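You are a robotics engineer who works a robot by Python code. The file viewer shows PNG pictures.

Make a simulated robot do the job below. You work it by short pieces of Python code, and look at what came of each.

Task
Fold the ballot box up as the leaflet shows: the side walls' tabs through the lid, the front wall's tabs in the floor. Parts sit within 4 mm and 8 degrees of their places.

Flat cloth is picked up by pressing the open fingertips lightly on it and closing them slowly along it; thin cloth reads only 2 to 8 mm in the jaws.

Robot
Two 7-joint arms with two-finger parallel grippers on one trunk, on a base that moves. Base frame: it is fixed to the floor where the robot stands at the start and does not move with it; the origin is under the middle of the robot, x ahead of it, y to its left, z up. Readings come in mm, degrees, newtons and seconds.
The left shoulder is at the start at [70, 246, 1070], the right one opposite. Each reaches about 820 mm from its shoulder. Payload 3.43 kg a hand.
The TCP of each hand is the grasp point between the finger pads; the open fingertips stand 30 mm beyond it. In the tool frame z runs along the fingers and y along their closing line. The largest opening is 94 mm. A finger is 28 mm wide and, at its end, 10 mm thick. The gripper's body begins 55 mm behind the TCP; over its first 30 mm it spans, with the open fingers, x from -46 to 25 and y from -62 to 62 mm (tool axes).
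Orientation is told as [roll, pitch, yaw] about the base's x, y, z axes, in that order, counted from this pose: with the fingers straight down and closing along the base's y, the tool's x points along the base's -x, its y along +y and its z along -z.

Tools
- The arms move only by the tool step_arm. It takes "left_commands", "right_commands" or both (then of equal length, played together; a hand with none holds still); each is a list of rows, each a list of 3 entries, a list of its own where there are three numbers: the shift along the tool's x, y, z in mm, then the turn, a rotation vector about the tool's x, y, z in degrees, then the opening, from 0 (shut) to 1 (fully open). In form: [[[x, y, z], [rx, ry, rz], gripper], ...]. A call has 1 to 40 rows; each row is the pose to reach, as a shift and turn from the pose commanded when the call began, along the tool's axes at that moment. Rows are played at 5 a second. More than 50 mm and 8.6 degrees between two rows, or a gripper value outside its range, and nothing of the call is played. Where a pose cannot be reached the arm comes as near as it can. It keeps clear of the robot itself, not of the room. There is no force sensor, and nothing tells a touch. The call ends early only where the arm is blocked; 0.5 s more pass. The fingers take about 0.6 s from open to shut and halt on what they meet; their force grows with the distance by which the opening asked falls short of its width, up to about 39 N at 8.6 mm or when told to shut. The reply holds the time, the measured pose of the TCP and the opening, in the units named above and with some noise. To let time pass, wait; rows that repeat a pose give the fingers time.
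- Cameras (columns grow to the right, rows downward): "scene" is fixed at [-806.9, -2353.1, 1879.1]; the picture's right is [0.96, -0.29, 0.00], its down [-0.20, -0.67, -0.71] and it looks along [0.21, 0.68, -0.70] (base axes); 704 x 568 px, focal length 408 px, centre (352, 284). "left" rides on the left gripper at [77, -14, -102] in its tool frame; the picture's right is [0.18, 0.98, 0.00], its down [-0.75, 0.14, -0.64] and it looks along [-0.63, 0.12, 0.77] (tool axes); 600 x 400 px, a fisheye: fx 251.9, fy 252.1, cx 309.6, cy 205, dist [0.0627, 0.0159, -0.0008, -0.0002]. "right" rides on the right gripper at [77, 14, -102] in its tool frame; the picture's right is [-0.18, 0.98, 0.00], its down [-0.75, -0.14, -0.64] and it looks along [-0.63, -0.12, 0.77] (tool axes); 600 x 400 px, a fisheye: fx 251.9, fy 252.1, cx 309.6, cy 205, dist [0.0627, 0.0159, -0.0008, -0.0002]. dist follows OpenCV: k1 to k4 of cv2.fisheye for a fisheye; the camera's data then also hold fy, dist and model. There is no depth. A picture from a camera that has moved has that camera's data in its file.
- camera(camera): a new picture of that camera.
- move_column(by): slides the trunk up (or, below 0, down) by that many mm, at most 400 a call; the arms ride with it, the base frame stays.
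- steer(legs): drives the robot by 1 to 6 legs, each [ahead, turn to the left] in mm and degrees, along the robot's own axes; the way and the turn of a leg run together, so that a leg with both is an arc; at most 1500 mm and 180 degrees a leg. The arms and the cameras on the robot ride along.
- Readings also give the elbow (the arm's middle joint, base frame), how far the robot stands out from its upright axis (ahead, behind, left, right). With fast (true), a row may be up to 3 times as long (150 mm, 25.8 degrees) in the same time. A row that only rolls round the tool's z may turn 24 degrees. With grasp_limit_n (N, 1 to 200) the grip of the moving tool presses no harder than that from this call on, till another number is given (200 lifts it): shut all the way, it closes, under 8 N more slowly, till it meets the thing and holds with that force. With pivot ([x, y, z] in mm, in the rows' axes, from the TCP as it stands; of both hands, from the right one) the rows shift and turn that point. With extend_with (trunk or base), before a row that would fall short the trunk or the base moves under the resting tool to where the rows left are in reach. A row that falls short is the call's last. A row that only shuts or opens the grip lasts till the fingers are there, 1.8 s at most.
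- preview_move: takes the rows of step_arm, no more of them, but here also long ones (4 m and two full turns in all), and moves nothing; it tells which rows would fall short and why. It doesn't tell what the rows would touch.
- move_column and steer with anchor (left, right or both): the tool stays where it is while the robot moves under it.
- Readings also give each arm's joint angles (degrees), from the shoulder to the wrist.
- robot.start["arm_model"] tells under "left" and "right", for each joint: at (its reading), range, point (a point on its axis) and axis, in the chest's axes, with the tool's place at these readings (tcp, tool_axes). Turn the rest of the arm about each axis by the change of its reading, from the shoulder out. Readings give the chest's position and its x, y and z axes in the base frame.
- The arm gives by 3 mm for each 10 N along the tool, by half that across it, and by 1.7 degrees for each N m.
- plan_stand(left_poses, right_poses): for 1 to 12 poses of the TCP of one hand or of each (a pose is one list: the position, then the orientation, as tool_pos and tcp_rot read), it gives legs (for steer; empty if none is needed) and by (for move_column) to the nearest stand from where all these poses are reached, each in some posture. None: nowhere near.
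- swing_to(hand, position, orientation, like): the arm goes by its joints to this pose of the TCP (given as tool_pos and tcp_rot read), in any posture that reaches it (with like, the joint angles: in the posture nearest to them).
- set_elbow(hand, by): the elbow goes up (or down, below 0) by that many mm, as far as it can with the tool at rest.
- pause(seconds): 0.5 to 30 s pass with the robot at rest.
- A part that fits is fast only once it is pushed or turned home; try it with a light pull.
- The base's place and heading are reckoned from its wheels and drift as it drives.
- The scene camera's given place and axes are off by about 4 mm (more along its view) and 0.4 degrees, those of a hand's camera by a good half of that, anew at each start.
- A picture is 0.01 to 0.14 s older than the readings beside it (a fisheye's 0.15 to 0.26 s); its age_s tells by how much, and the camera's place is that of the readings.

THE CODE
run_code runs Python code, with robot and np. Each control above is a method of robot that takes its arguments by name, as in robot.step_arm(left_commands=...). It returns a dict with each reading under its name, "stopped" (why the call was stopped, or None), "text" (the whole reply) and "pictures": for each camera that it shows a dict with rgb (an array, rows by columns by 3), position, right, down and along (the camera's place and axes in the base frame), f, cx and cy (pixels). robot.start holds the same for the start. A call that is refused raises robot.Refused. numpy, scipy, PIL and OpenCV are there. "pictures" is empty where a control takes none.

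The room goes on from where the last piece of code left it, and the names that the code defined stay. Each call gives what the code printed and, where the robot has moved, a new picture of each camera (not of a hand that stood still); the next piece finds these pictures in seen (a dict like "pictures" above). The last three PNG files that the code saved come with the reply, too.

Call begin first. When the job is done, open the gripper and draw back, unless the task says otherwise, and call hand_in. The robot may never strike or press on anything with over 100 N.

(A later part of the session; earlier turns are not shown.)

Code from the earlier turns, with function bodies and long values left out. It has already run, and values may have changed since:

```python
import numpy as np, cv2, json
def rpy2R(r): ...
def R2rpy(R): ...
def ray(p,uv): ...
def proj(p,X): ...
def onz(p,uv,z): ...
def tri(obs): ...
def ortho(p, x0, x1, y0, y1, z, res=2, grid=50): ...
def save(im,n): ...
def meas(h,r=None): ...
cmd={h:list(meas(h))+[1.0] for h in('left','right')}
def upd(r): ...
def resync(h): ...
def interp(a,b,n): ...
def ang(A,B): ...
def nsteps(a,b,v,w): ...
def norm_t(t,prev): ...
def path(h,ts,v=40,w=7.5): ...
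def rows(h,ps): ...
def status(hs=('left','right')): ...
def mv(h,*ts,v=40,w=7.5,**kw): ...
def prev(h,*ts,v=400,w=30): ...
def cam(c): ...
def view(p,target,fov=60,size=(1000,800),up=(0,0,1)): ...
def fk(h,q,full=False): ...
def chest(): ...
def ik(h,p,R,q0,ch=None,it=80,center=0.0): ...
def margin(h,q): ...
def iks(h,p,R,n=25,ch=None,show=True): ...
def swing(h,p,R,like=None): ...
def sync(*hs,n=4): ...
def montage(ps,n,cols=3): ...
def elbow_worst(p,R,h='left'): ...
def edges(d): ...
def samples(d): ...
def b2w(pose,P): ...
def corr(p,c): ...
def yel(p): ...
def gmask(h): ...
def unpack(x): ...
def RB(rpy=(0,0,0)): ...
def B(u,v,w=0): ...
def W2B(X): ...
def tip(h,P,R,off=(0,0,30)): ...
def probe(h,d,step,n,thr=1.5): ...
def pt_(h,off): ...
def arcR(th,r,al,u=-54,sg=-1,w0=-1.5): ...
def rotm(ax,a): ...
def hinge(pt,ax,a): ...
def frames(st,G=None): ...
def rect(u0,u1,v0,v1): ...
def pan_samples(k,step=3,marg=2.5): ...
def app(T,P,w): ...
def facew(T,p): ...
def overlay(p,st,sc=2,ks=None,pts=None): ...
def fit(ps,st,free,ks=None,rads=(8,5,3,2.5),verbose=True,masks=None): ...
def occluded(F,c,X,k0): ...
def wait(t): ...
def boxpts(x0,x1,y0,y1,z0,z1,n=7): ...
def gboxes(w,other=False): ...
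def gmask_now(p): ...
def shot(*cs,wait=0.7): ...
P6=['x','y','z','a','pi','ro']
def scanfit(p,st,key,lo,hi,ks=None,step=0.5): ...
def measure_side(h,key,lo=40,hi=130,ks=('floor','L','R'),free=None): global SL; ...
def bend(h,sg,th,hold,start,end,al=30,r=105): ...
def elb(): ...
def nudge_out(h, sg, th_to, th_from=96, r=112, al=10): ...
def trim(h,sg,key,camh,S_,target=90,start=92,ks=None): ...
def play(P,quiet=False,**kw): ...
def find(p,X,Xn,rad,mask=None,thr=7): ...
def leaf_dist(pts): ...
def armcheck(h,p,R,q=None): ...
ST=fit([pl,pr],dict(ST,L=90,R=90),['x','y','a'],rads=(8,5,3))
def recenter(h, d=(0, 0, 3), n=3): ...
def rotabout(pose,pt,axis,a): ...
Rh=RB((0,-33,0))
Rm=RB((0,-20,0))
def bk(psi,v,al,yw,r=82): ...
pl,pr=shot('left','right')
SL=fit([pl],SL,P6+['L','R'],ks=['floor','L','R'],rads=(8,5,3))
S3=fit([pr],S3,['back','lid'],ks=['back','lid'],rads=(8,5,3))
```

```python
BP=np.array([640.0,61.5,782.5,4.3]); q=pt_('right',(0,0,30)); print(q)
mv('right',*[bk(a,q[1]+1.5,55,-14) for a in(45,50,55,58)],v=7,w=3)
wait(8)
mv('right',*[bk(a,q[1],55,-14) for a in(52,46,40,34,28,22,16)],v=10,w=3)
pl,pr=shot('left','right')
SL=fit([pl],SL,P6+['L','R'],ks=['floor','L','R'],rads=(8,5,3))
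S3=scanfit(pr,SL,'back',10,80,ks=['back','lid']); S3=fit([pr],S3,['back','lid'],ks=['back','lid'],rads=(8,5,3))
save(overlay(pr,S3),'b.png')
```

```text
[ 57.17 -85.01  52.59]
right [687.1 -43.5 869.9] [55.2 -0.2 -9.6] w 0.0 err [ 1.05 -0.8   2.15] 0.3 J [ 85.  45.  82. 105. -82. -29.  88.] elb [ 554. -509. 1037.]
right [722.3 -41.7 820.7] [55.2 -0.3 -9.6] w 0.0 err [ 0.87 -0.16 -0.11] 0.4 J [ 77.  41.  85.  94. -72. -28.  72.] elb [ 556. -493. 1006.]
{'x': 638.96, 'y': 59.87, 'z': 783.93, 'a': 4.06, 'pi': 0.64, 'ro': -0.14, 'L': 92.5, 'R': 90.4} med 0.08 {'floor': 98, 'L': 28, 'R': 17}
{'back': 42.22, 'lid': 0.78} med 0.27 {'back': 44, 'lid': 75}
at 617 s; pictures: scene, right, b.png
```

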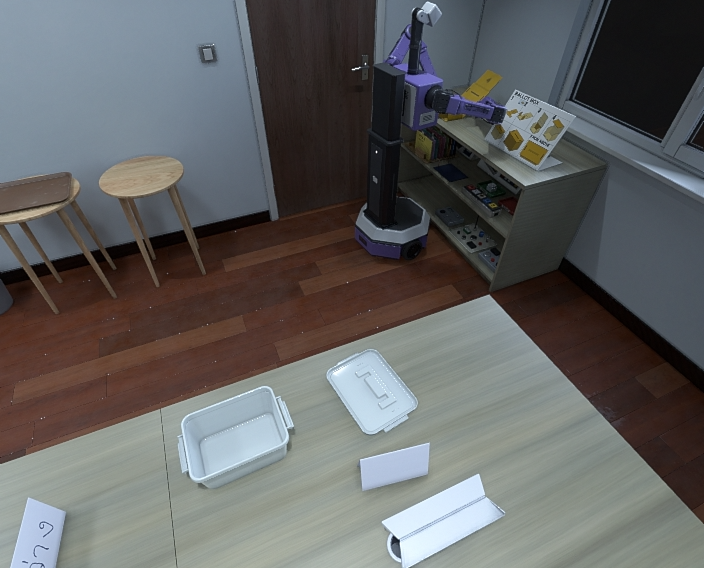

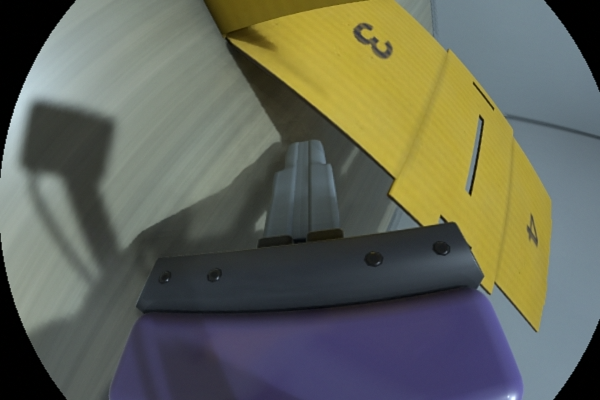

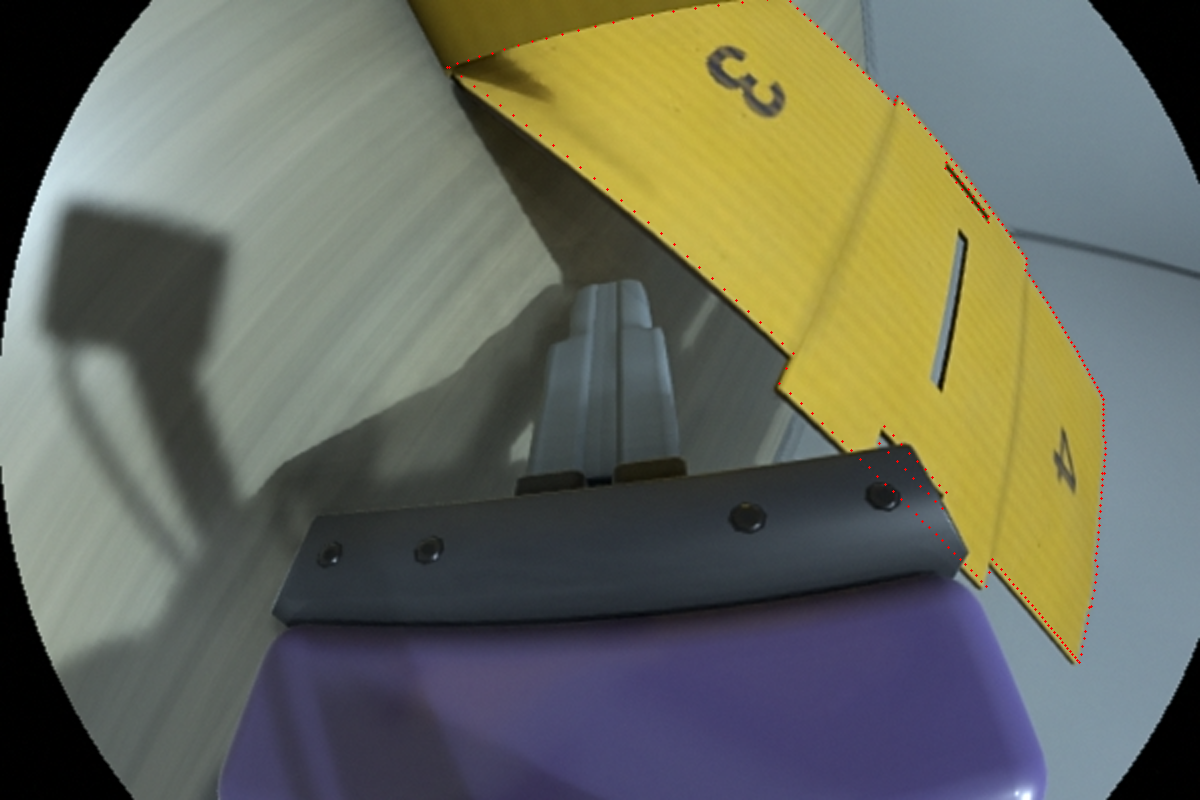

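```python
BP=np.array([639.5,60.5,782.5,4.2])
mv('right',bk(16,-66,55,-14),*[bk(*a) for a in[(24,-66,55,-14),(32,-66,55,-13),(40,-66,55,-11),(48,-66,55,-9),(56,-66,55,-7),(64,-66,55,-5),(70,-66,55,-3),(75,-66,55,-3)]],v=7,w=3)
pl,pr=shot('left','right')
SL=fit([pl],dict(SL,back=86),P6+['L','R'],ks=['floor','L','R'],rads=(8,5,3))
S3=scanfit(pr,SL,'back',60,100,ks=['back','lid']); S3=fit([pr],S3,['back','lid'],ks=['back','lid'],rads=(8,5,3))
save(overlay(pr,S3),'b.png')
```

```text
right [665.9 -29.7 876.2] [55.1 -0.3  1.4] w 0.0 err [-0.71 -1.41 -1.21] 0.4 J [ 82.  42.  88. 102. -63. -37.  69.] elb [ 555. -499. 1025.]
{'x': 638.1, 'y': 60.15, 'z': 782.38, 'a': 3.78, 'pi': 0.35, 'ro': -0.12, 'L': 92.6, 'R': 90.4} med 0.09 {'floor': 98, 'L': 28, 'R': 22}
{'back': 84.84, 'lid': 1.35} med 0.86 {'back': 49, 'lid': 104}
at 622 s; pictures: scene, right, b.png
```

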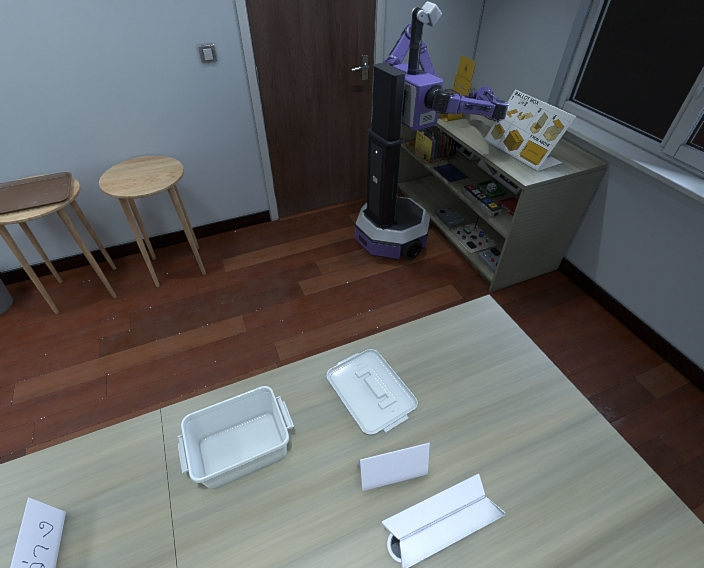

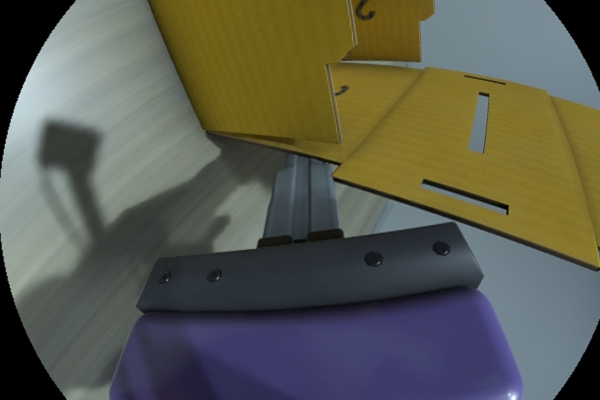

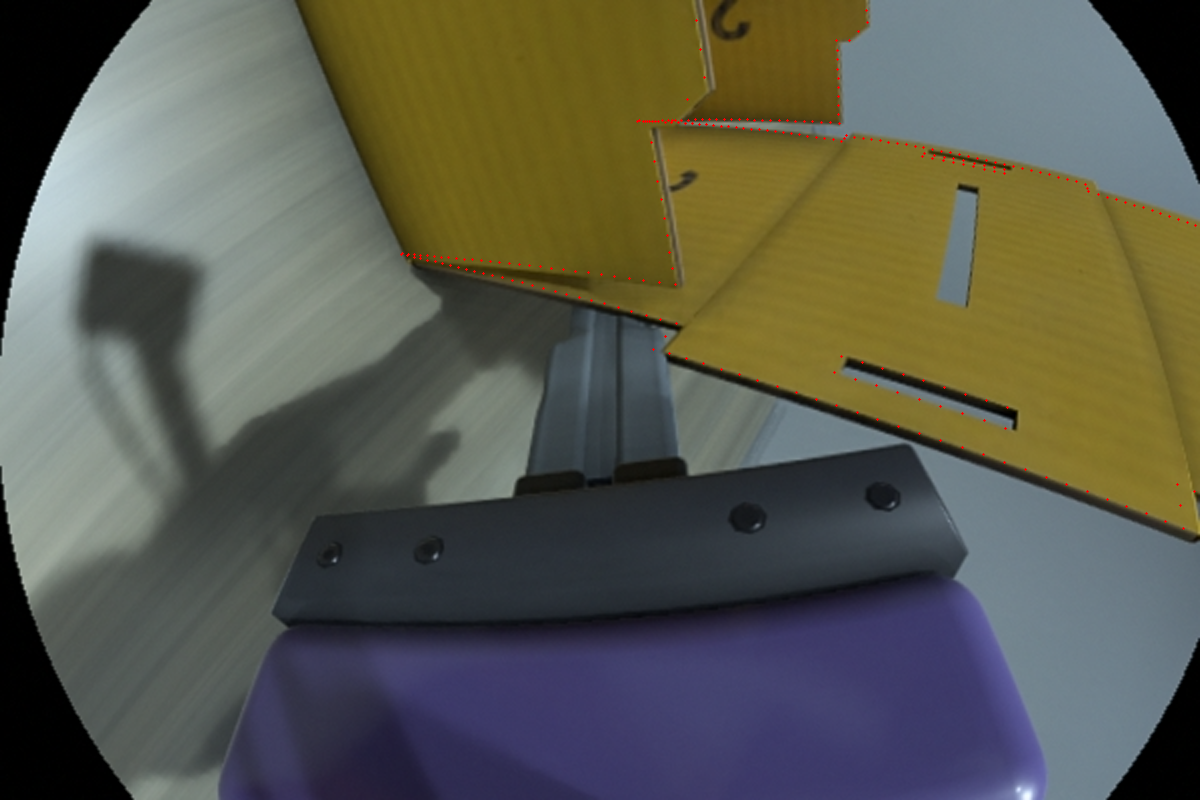

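```python
mv('right',*[bk(a,-66,55,-3) for a in(77,78.5,80,81)],(None,))
pl,pr=shot('left','right')
SL=fit([pl],dict(SL,back=90),P6+['L','R'],ks=['floor','L','R'],rads=(8,5,3))
S3=fit([pr],SL,P6+['back','lid'],ks=['R','L','back','lid'],rads=(10,8,5,3))
save(overlay(pr,S3),'b.png')
wait(20)
```

```text
right [659.9 -29.1 879.5] [55.1 -0.5  1.2] w 0.0 err [ 1.66 -0.19  0.3 ] 0.5 J [ 80.  43.  89. 104. -66. -37.  71.] elb [ 557. -504. 1025.]
{'x': 637.92, 'y': 59.86, 'z': 783.21, 'a': 3.74, 'pi': -0.14, 'ro': -0.08, 'L': 92.51, 'R': 90.42} med 0.07 {'floor': 98, 'L': 28, 'R': 21}
{'x': 639.32, 'y': 59.04, 'z': 783.92, 'a': 4.28, 'pi': -0.37, 'ro': -0.1, 'back': 90.08, 'lid': 0.11} med 0.13 {'R': 43, 'L': 16, 'back': 26, 'lid': 106}
at 644 s; pictures: scene, right, b.png
```

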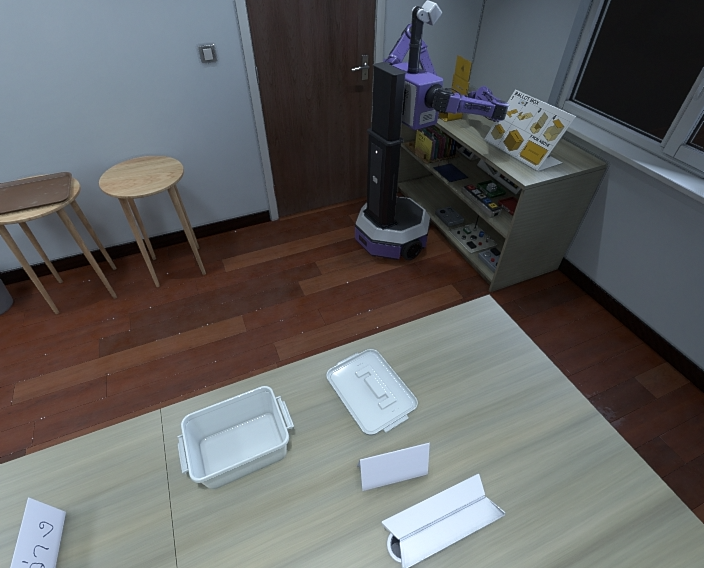

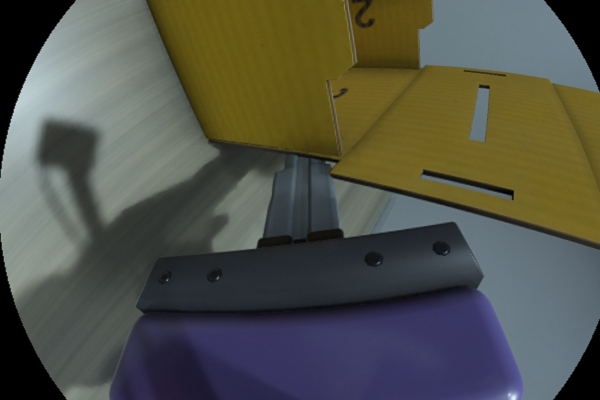

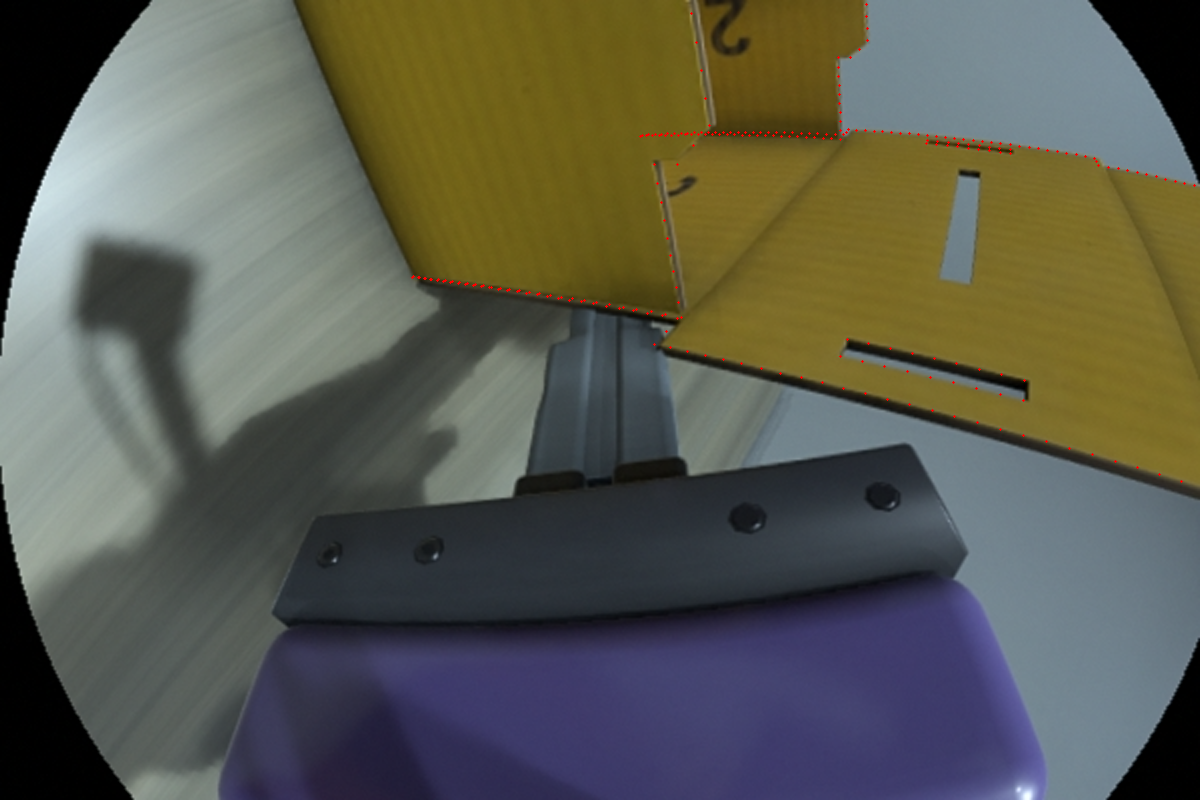

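```python
mv('right',*[bk(a,-66,55,-3) for a in(78,74,70,65,60,55,50,45,40)],v=7)
mv('right',bk(40,-125,55,-8),v=15)
pl,pr=shot('left','right')
SL=fit([pl],dict(SL,back=66),P6+['L','R'],ks=['floor','L','R'],rads=(8,5,3))
S3=scanfit(pr,SL,'back',40,90,ks=['back','lid']); S3=fit([pr],S3,P6+['back','lid'],ks=['R','L','back','lid'],rads=(8,5,3))
save(overlay(pr,S3),'b.png')
ST=dict(SL,x=638.5,y=59.5,z=782.5,a=4.0,pi=0,ro=0,back=S3['back'],lid=0,front=0)
BP=np.array([ST['x'],ST['y'],782.5,ST['a']])
def lidgrip(st,r=175,v=-72,gam=0,side=-1,camup=1,n=0):
    T=frames(st)['lid']; g=np.radians(gam)
    z=np.array([-np.sin(g),-side*np.cos(g),0]); x=camup*np.array([np.cos(g),-side*np.sin(g),0]); y=np.cross(z,x)
    return ((T@[r,v,-1.5+n,1])[:3],T[:3,:3]@np.stack([x,y,z],1))
for cu in(1,-1):
  for gam in(0,25):
    print(cu,gam); q=None
    for b_,l_ in((ST['back'],0),(90,0),(90,45),(90,90)):
        q=armcheck('right',*lidgrip(dict(ST,back=b_,lid=l_),gam=gam,camup=cu),q=q)
```

```text
right [709.1 -24.9 852.1] [55.1 -0.2  1.2] w 0.0 err [1.01 0.35 1.18] 0.2 J [ 76.  38.  92.  90. -57. -41.  58.] elb [ 560. -476. 1001.]
right [709.  -83.7 850.6] [54.9 -0.1 -3.7] w 0.0 err [-1.27  0.34 -0.32] 0.2 J [ 75.  49.  92.  99. -60. -38.  61.] elb [ 540. -529. 1010.]
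{'x': 639.33, 'y': 59.26, 'z': 782.7, 'a': 4.1, 'pi': 0.62, 'ro': -0.04, 'L': 92.49, 'R': 90.45} med 0.07 {'floor': 98, 'L': 29, 'R': 21}
{'x': 639.31, 'y': 60.24, 'z': 783.62, 'a': 4.49, 'pi': -0.67, 'ro': 0.3, 'back': 58.85, 'lid': -0.29} med 0.07 {'R': 6, 'back': 52, 'lid': 117}
1 0
[ 74.  36.  91.  80.  14. -41. 113.] 0.0 elbow [ 560. -466.  996.] wrist [ 747. -196.  930.] leaf 49
[ 71.  46.  94. 105.   6. -23.  80.] 0.0 elbow [ 542. -515.  995.] wrist [ 657. -202.  956.] leaf 101
[ 60.  47. 101. 113.  -9. -17.  40.] 0.0 elbow [ 524. -527.  962.] wrist [ 613. -205.  937.] leaf 121
[ 46.  45. 109. 112. -22. -19.  -1.] 0.0 elbow [ 499. -527.  918.] wrist [ 595. -206.  893.] leaf 119
1 25
[ 93.  28.  73.  69.   7. -59. 140.] 0.0 elbow [ 576. -426. 1071.] wrist [ 787. -175.  999.] leaf 66
[110.  39.  62. 106. -10. -20. 115.] 0.0 elbow [ 553. -488. 1134.] wrist [ 656. -184. 1036.] leaf 146
[119.  36.  48. 125. -36.  25.  81.] 0.0 elbow [ 545. -478. 1167.] wrist [ 555. -191.  994.] leaf 200
[108.  26.  40. 124. -67.  67.  37.] 0.0 elbow [ 569. -429. 1126.] wrist [ 514. -194.  893.] leaf 186
-1 0
[ 56.  31. 118.  80. -21. -45. -43.] 0.0 elbow [ 537. -457.  930.] wrist [ 747. -196.  930.] leaf 50
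[ 55.  43. 113. 105. -28. -27. -72.] 0.0 elbow [ 523. -509.  942.] wrist [ 657. -202.  955.] leaf 99
[  46.   44.  117.  113.  -40.  -23. -112.] 0.0 elbow [ 503. -521.  918.] wrist [ 613. -205.  937.] leaf 121
[  29.   38.  129.  112.  -55.  -30. -152.] 0.0 elbow [ 458. -511.  862.] wrist [ 595. -206.  893.] leaf 123
-1 25
[ 74.  28. 106.  69. -25. -67. -21.] 0.0 elbow [ 568. -429.  996.] wrist [ 787. -175.  999.] leaf 60
[ 83.  44.  93. 106. -55. -34. -27.] 0.0 elbow [ 554. -504. 1039.] wrist [ 656. -184. 1036.] leaf 133
[  74.   48.   93.  125. -140.  -27.    5.] 0.0 elbow [ 539. -526. 1006.] wrist [ 556. -191.  994.] leaf 177
[  10.   29.  137.  124. -146.  -22.  -83.] 0.0 elbow [ 386. -493.  810.] wrist [ 514. -194.  893.] leaf 188
at 650 s; pictures: scene, right, b.png
```

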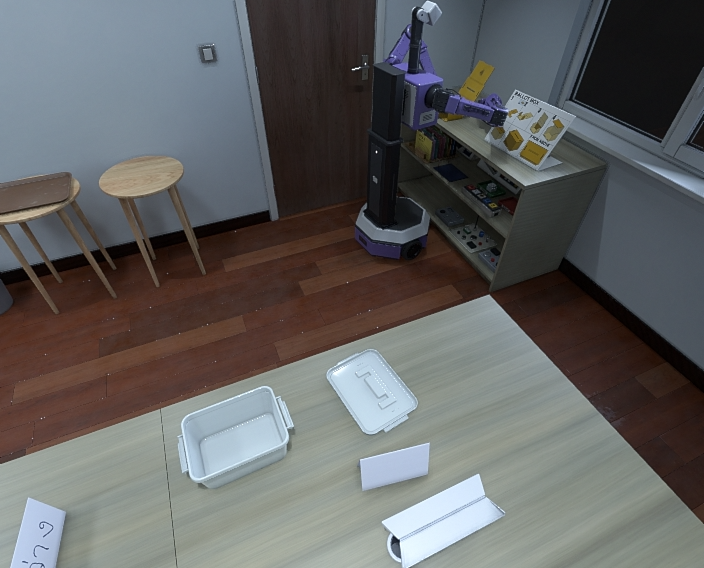

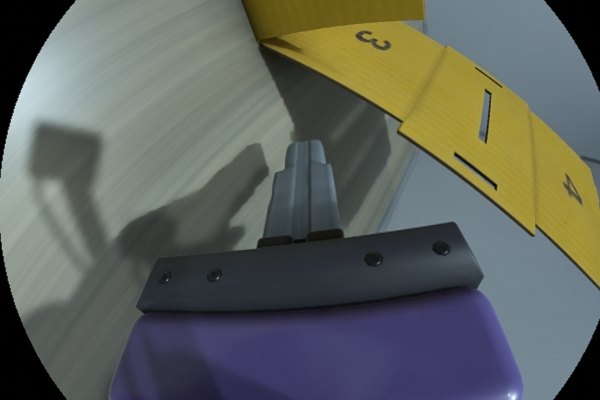

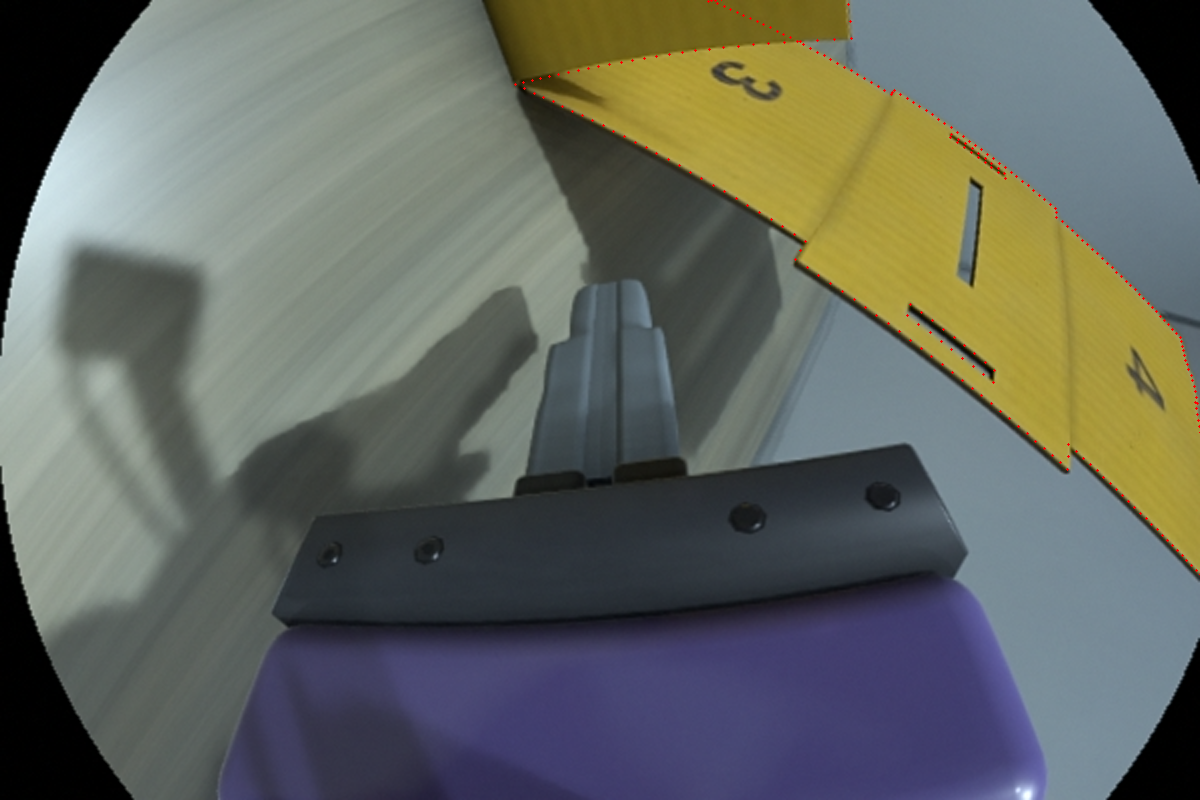

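```python
def lidgrip(st,r=175,v=-50,gam=15,de=0,side=-1,n=0):
    # pose whose fingertip centre lies at (r,v) on the lid
    T=frames(st)['lid']; g=np.radians(gam)
    z=np.array([-np.sin(g),-side*np.cos(g),0]); x=np.array([np.cos(g),-side*np.sin(g),0]); y=np.cross(z,x)
    R=T[:3,:3]@rotm([1,0,0],side*de)@np.stack([x,y,z],1)
    return (tip('',(T@[r,v,-1.5+n,1])[:3],R),R)
q=None
for b_,v_,de in((74,-135,20),(69,-125,20),(69,-58,20),(76,-55,14),(83,-50,7),(88,-48,0)):
    P,R=lidgrip(dict(ST,back=b_),r=168,v=v_,de=de); print(np.round(P),np.round(R[:,2],2),end=' '); q=armcheck('right',P,R,q)
def frontpush(st,f,al=60,yw=0,r=88,v=55,off=17):
    T=frames(dict(st,front=f))['front']; R=RB((-al,0,yw))
    return (tip('',(T@[222.4+r,v,-1.5-off,1])[:3],R),R)
q=None
for f in(-8,30,60,90,124):
    P,R=frontpush(dict(ST,back=88),f); print(np.round(P),elbow_worst(P,R),end=' '); q=armcheck('left',P,R,q)
```

```text
[ 689. -100.  952.] [ 0.18  0.92 -0.34] [107.  58.  62. 115. -23. -11. 135.] 0.0 elbow [ 515. -568. 1104.] wrist [ 654. -275. 1017.] leaf 102
[703. -89. 948.] [ 0.15  0.92 -0.36] [110.  52.  58. 109.  -5. -14. 126.] 0.0 elbow [ 527. -548. 1118.] wrist [ 674. -263. 1017.] leaf 91
[698. -22. 948.] [ 0.15  0.92 -0.36] [109.  40.  59. 104.   7.  -8. 117.] 0.0 elbow [ 553. -491. 1129.] wrist [ 670. -197. 1017.] leaf 125
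[680. -21. 953.] [ 0.1   0.95 -0.31] [105.  43.  64. 106.   8. -10. 105.] 0.0 elbow [ 552. -502. 1111.] wrist [ 662. -201. 1011.] leaf 125
[662. -18. 955.] [ 0.02  0.96 -0.27] [101.  44.  67. 107.   9. -14.  96.] 0.0 elbow [ 553. -506. 1099.] wrist [ 659. -201. 1007.] leaf 125
[651. -17. 956.] [-0.08  0.96 -0.26] [101.  43.  68. 105.  10. -22.  92.] 0.0 elbow [ 554. -503. 1096.] wrist [ 665. -200. 1005.] leaf 120
[ 673.  143. 1101.] (79, 115, 567, 627) [ 118.   39.   63.   62.   25. -103.   39.] 0.0 elbow [ 327.  297. 1166.] wrist [ 662.  307. 1196.] leaf 464
[ 615.  139. 1103.] (39, 112, 515, 627) [124.  51.  63.  81.  18. -96.  39.] 0.0 elbow [ 271.  332. 1165.] wrist [ 604.  303. 1198.] leaf 477
[ 576.  136. 1079.] (18, 111, 473, 627) [124.  61.  64.  93.  11. -91.  39.] 0.0 elbow [ 234.  353. 1146.] wrist [ 564.  300. 1174.] leaf 487
[ 554.  135. 1038.] (8, 110, 446, 627) [120.  67.  64. 100.   6. -87.  36.] 0.0 elbow [ 213.  363. 1124.] wrist [ 543.  299. 1133.] leaf 490
[558. 135. 985.] (7, 110, 445, 627) [114.  67.  63. 101.   2. -82.  29.] 0.0 elbow [ 218.  365. 1110.] wrist [ 546.  299. 1080.] leaf 485
at 650 s; pictures: none, as the robot has not moved
```

```python
g1=lidgrip(dict(ST,back=76),r=168,v=-135,de=20)
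mid=(tip('',B(45,-135,120),RB((65,0,-18))),RB((65,0,-18)),0.5)
r=prev('right',mid,g1+(1,),v=50,w=8)
if 'short' not in r['text']:
    mv('right',mid,g1+(1,),v=20,w=5)
```

```text
every row is in reach
right [682.3 -99.2 953.5] [ -34.6   66.3 -139. ] w 91.8 err [-0.79  0.81  0.14] 0.2 J [ 99.  60.  71. 117. -49. -12. 156.] elb [ 514. -578. 1082.]
at 655 s; pictures: scene, right
```

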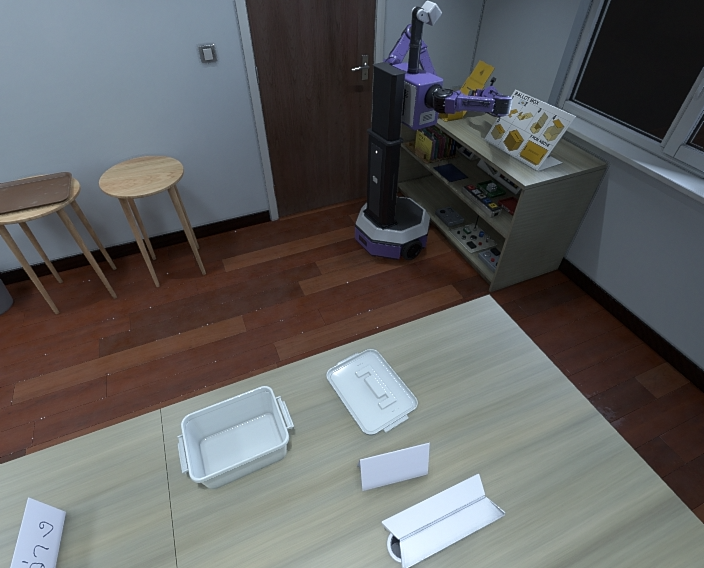

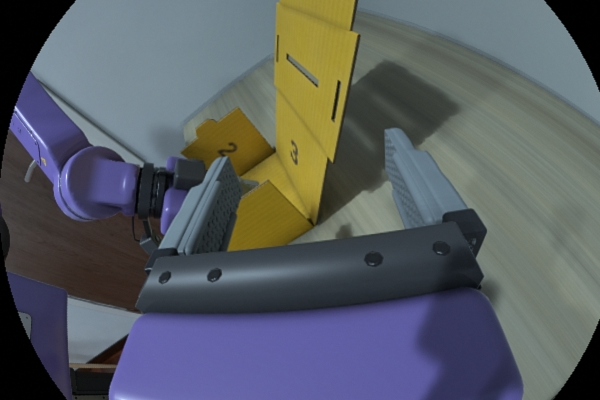

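```python
pr=shot('right'); S3=fit([pr],ST,['x','y','a','back','lid'],ks=['R','L','back','lid','front'],rads=(8,5,3))
mv('right',lidgrip(dict(ST,back=67),r=168,v=-125,de=20),lidgrip(dict(ST,back=67),r=168,v=-50,de=18),v=15,w=4)
pr=shot('right'); S3=fit([pr],S3,['back','lid'],ks=['back','lid','front'],rads=(8,5,3))
save(overlay(pr,S3),'b.png')
```

```text
{'x': 636.39, 'y': 58.48, 'a': 4.26, 'back': 59.5, 'lid': -0.39} med 0.12 {'R': 8, 'L': 53, 'back': 72, 'lid': 101, 'front': 6}
right [704.1 -12.9 946.1] [ -46.6   59.1 -147.7] w 91.8 err [-0.46  0.73  0.36] 0.2 J [ 99.  41.  71. 100. -29. -14. 151.] elb [ 562. -492. 1087.]
{'back': 59.28, 'lid': 0.05} med 0.47 {'back': 36, 'lid': 79, 'front': 15}
at 659 s; pictures: scene, right, b.png
```

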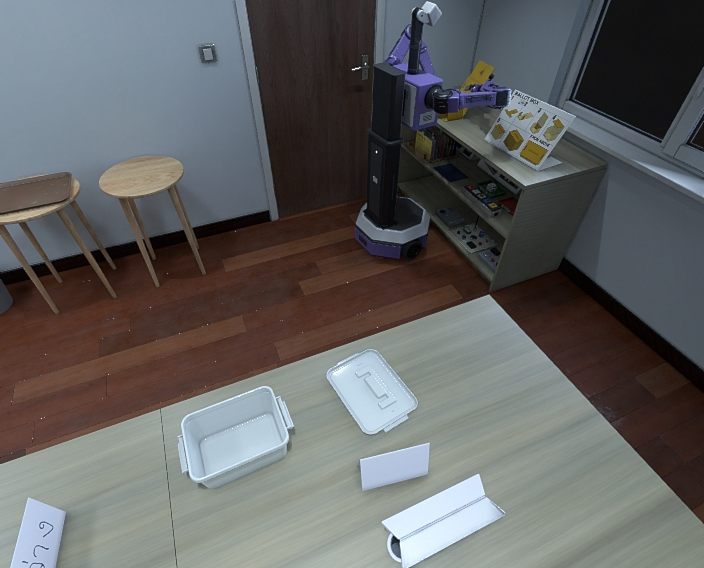

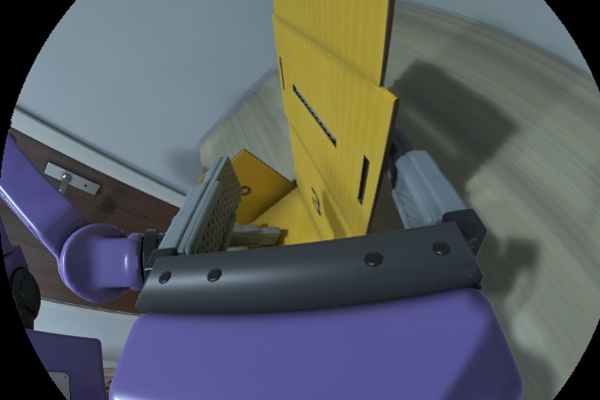

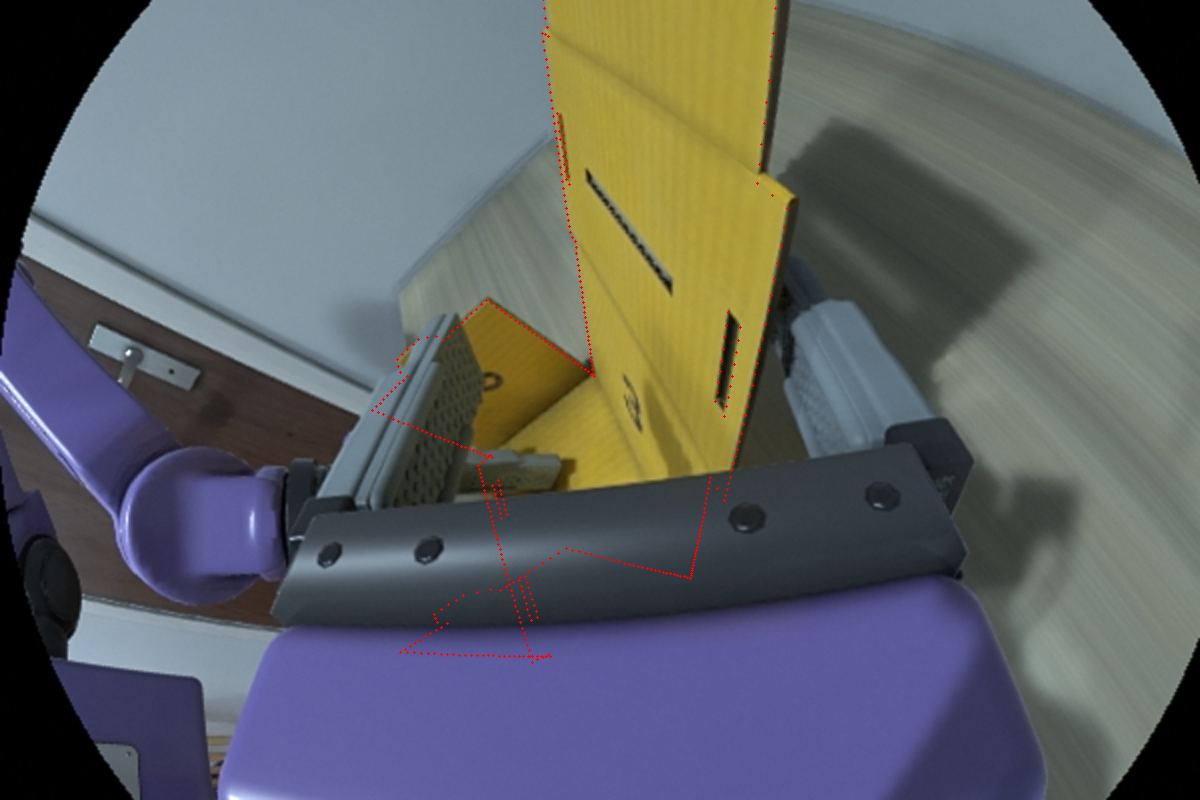

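```python
ST.update(x=637.8,y=59.0,a=4.15)
q=None
for b_,de in((71,10),(76,0)): q=armcheck('right',*lidgrip(dict(ST,back=b_),r=168,v=-50,de=de),q)
mv('right',lidgrip(dict(ST,back=71),r=168,v=-50,de=10),lidgrip(dict(ST,back=77),r=168,v=-50,de=0),v=8,w=3)
mv('right',*[(None,None,g) for g in np.linspace(0.9,0.1,9)],(None,None,0),(None,),(None,))
pl,pr=shot('left','right')
SL=fit([pl],dict(SL,back=77),P6+['L','R'],ks=['floor','L','R'],rads=(8,5,3))
S3=fit([pr],dict(ST,back=76,lid=1),['back','lid','front'],ks=['back','lid','front'],rads=(12,8,5,3))
save(overlay(pr,S3),'b.png')
```

```text
[ 95.  42.  75.  98. -12. -22. 129.] 0.0 elbow [ 560. -496. 1073.] wrist [ 695. -197. 1005.] leaf 100
[ 92.  41.  78.  94.  -1. -34. 116.] 0.0 elbow [ 562. -493. 1063.] wrist [ 711. -199.  999.] leaf 86
right [683.5 -17.4 951.7] [ -41.5   70.3 -125.7] w 91.8 err [ 0.09 -0.52  0.02] 0.1 J [ 81.  42.  91.  95. -20. -35. 130.] elb [ 556. -499. 1028.]
right [683.1 -17.9 951.2] [ -42.1   70.6 -126.3] w 6.6 err [-0.31 -1.02 -0.48] 0.4 J [ 81.  42.  92.  96. -20. -35. 129.] elb [ 557. -496. 1026.]
{'x': 638.52, 'y': 60.07, 'z': 781.75, 'a': 3.97, 'pi': 0.63, 'ro': -0.01, 'L': 92.51, 'R': 90.48} med 0.07 {'floor': 98, 'L': 29, 'R': 25}
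{'back': 76.0, 'lid': 1.0, 'front': 0.0} med 0.0 {}
at 665 s; pictures: scene, right, b.png
```

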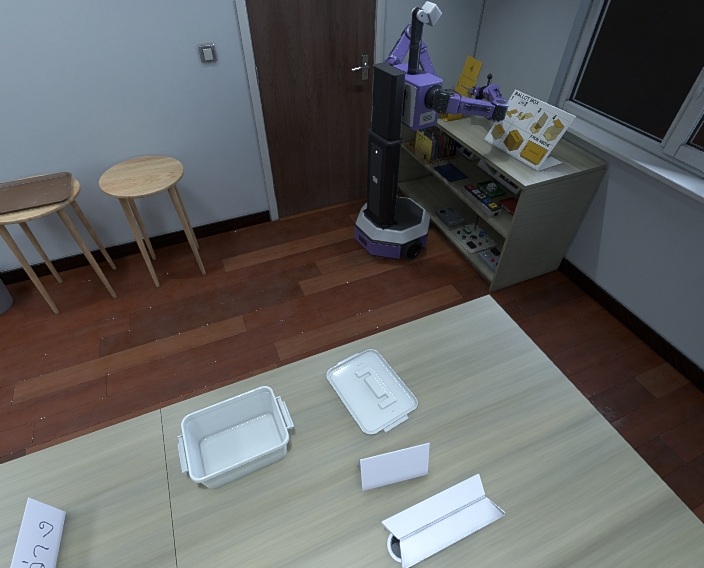

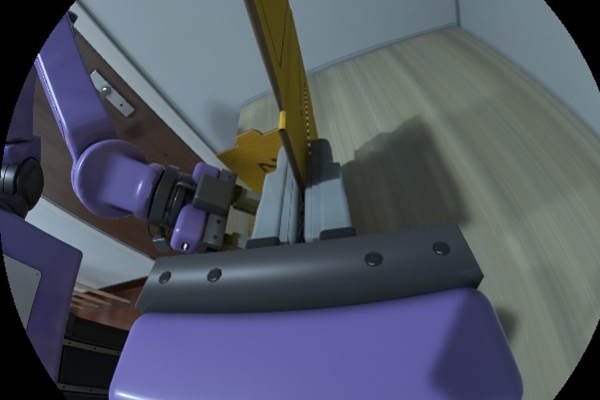

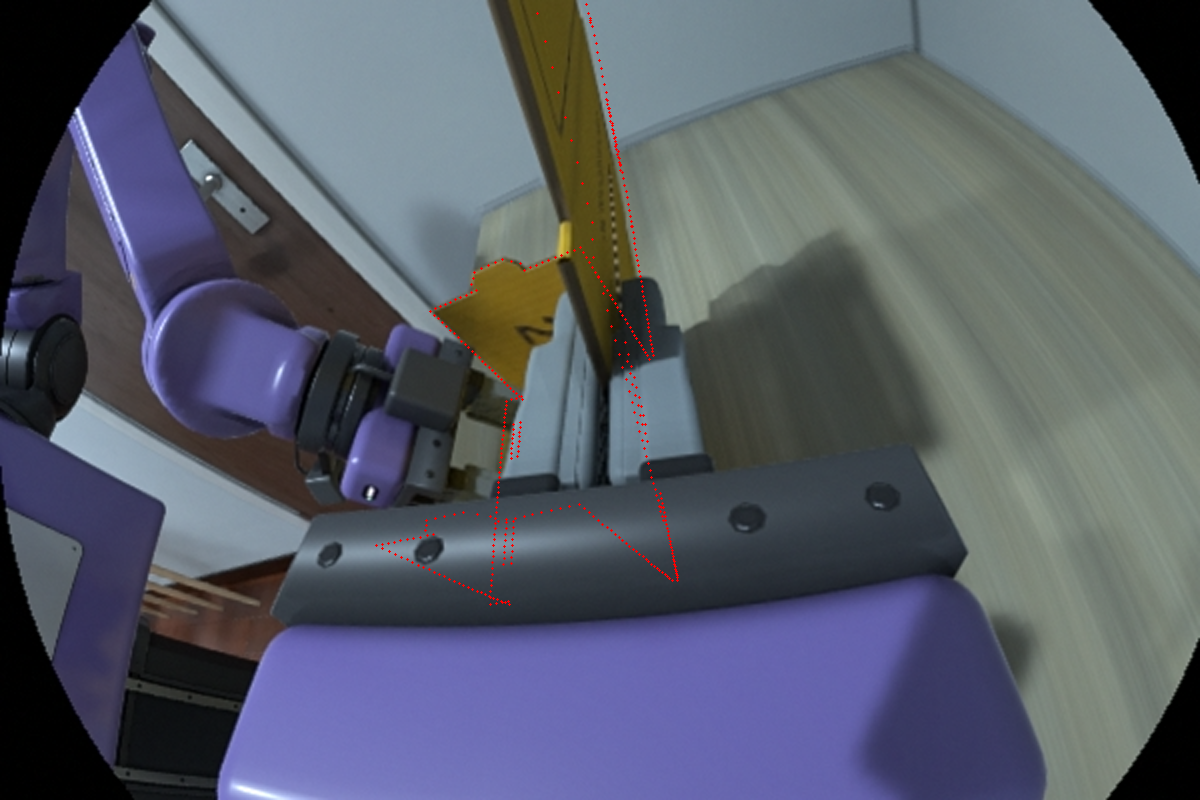

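```python
def grip_rel(h,st,k='lid'):
    T=np.eye(4); T[:3,:3]=cmd[h][1]; T[:3,3]=cmd[h][0]; return np.linalg.inv(frames(st)[k])@T
def held(st,Grel,k='lid'):
    T=frames(st)[k]@Grel; return (T[:3,3],T[:3,:3])
ST.update(back=77,lid=0); GR=grip_rel('right',ST)
mv('right',*[held(dict(ST,back=b_),GR) for b_ in np.arange(78,88.1,2)])
ST['back']=88; BP=np.array([ST['x'],ST['y'],782.5,ST['a']])
Rm=RB((0,-22,0))
mv('left',(cmd['left'][0]+[0,0,12],),(tip('',B(-90,0,60),Rm),Rm),(tip('',B(-100,0,150),RB((0,-18,0))),RB((0,-18,0))),(tip('',B(-115,95,170),RB((0,-20,-25))),RB((0,-20,-25)),1),v=20,w=5)
print(elb())
pl=shot('left')
S3=fit([pl],ST,P6+['L','R','back','lid','front'],rads=(8,5,3))
save(overlay(pl,S3),'a.png')
```

```text
right [650.5 -20.1 955.2] [ -7.5  75.3 -93. ] w 6.6 err [ 0.29 -0.82 -0.86] 0.4 J [ 81.  46.  91. 106. -32. -26. 126.] elb [ 552. -516. 1031.]
left [506.4 149.6 981.9] [  0.1 -20.1 -20.8] w 94.2 err [-0.24  0.52  1.21] 0.2 J [154.  68.  41. 131. -50. -80.  41.] elb [ 164.  354. 1168.]
29
{'x': 630.5, 'y': 58.62, 'z': 782.87, 'a': 3.81, 'pi': 0.09, 'ro': 0.2, 'L': 92.49, 'R': 91.15, 'back': 82.97, 'lid': 2.55, 'front': 0.0} med 0.08 {'floor': 98, 'L': 70, 'R': 45, 'back': 36, 'lid': 29}
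at 671 s; pictures: scene, right, left, a.png
```

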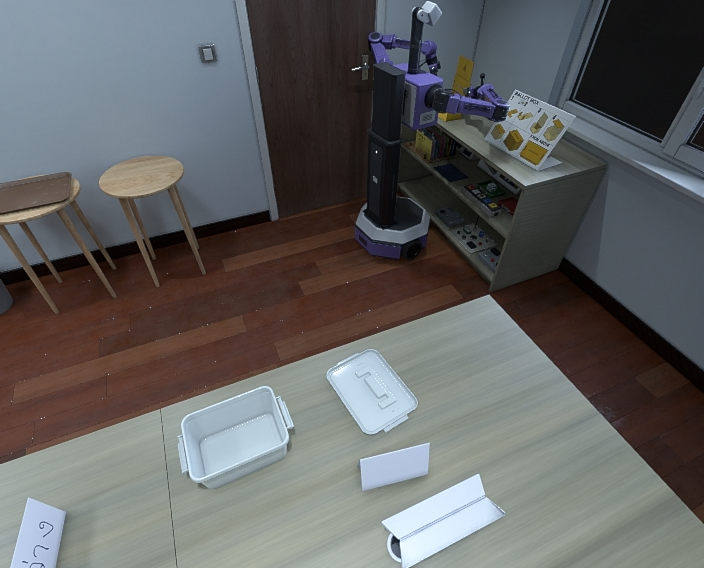

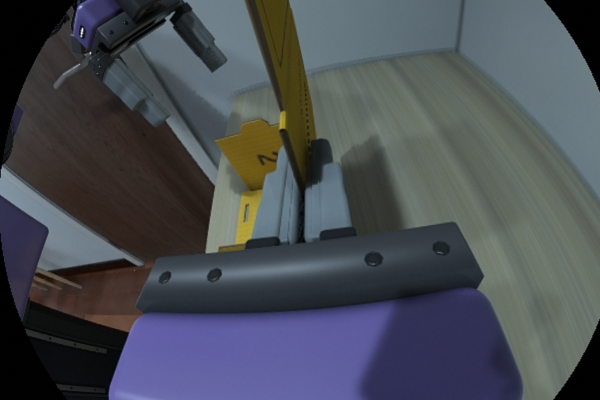

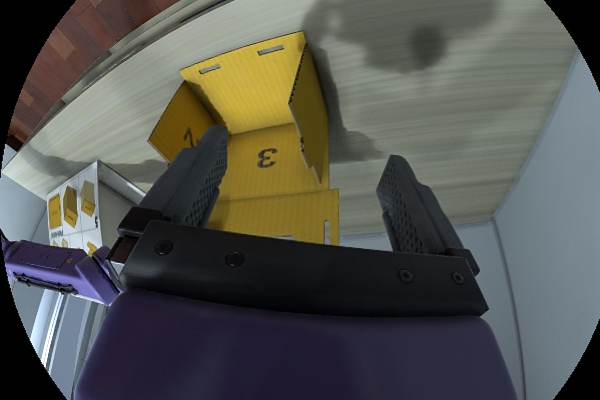

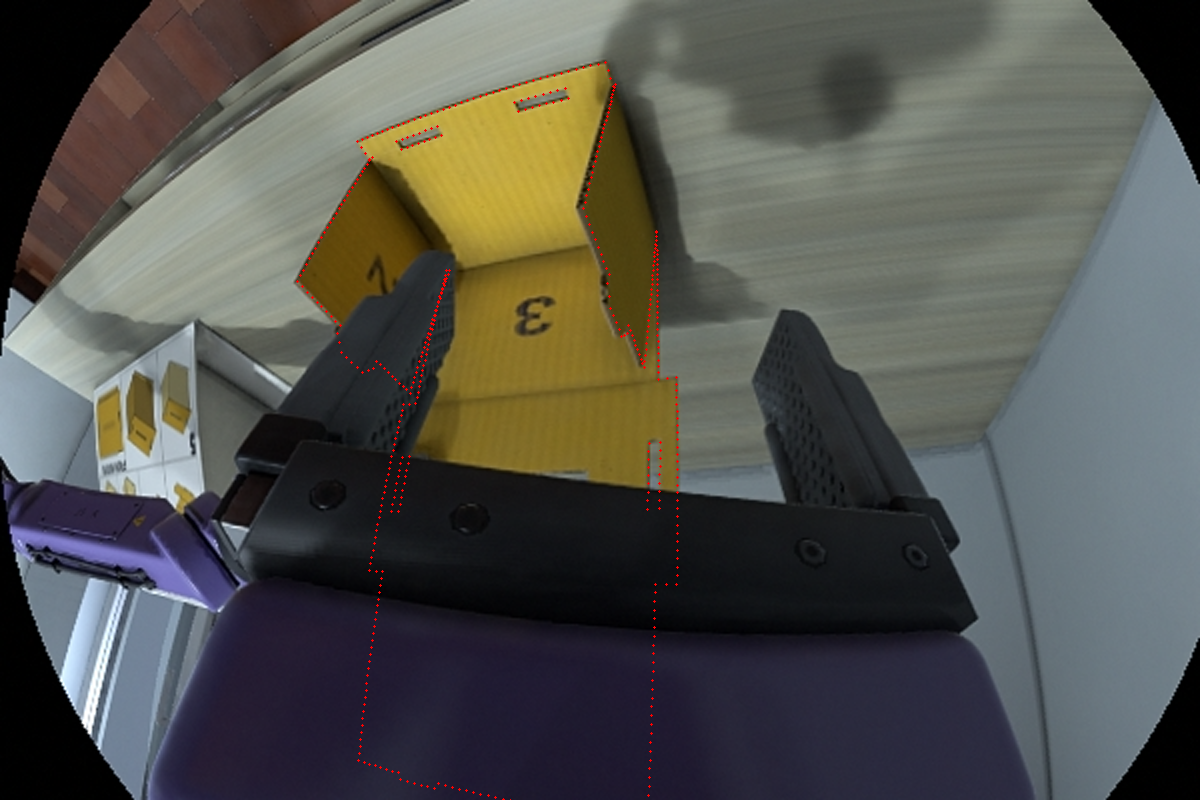

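```python
ST=dict(S3,z=782.5,pi=0,ro=0); BP=np.array([ST['x'],ST['y'],782.5,ST['a']])
for t in[(tip('',B(-85,10,150),RB((0,-10,0))),RB((0,-10,0)),1),(tip('',B(-85,40,140),RB((0,-5,0))),RB((0,-5,0)),1)]:
    mv('left',t,v=20,w=5); print(elb())
    pl=shot('left'); S3=fit([pl],ST,P6+['L','R','back','lid'],rads=(8,5,3))
save(overlay(pl,S3),'a.png')
```

```text
left [540.4  62.2 963.2] [  0.3 -10.    3.8] w 94.2 err [ 0.58 -0.4   1.16] 0.3 J [148.  34.  46. 122. -40. -71.  72.] elb [ 267.  267. 1263.]
127
{'x': 630.28, 'y': 57.13, 'z': 784.71, 'a': 3.9, 'pi': -0.15, 'ro': -0.36, 'L': 93.28, 'R': 91.06, 'back': 82.49, 'lid': 7.22} med 0.07 {'floor': 98, 'L': 57, 'R': 48, 'back': 4, 'lid': 10}
left [540.5  92.4 952.8] [ 0.1 -5.2  3.6] w 94.2 err [ 0.09 -0.3   0.41] 0.3 J [145.  38.  44. 119. -37. -76.  68.] elb [ 267.  280. 1251.]
114
{'x': 628.84, 'y': 58.46, 'z': 783.13, 'a': 3.8, 'pi': -0.13, 'ro': -0.33, 'L': 93.24, 'R': 90.88, 'back': 82.12, 'lid': 12.56} med 0.06 {'floor': 98, 'L': 66, 'R': 53, 'back': 5, 'lid': 4}
at 675 s; pictures: scene, left, a.png
```

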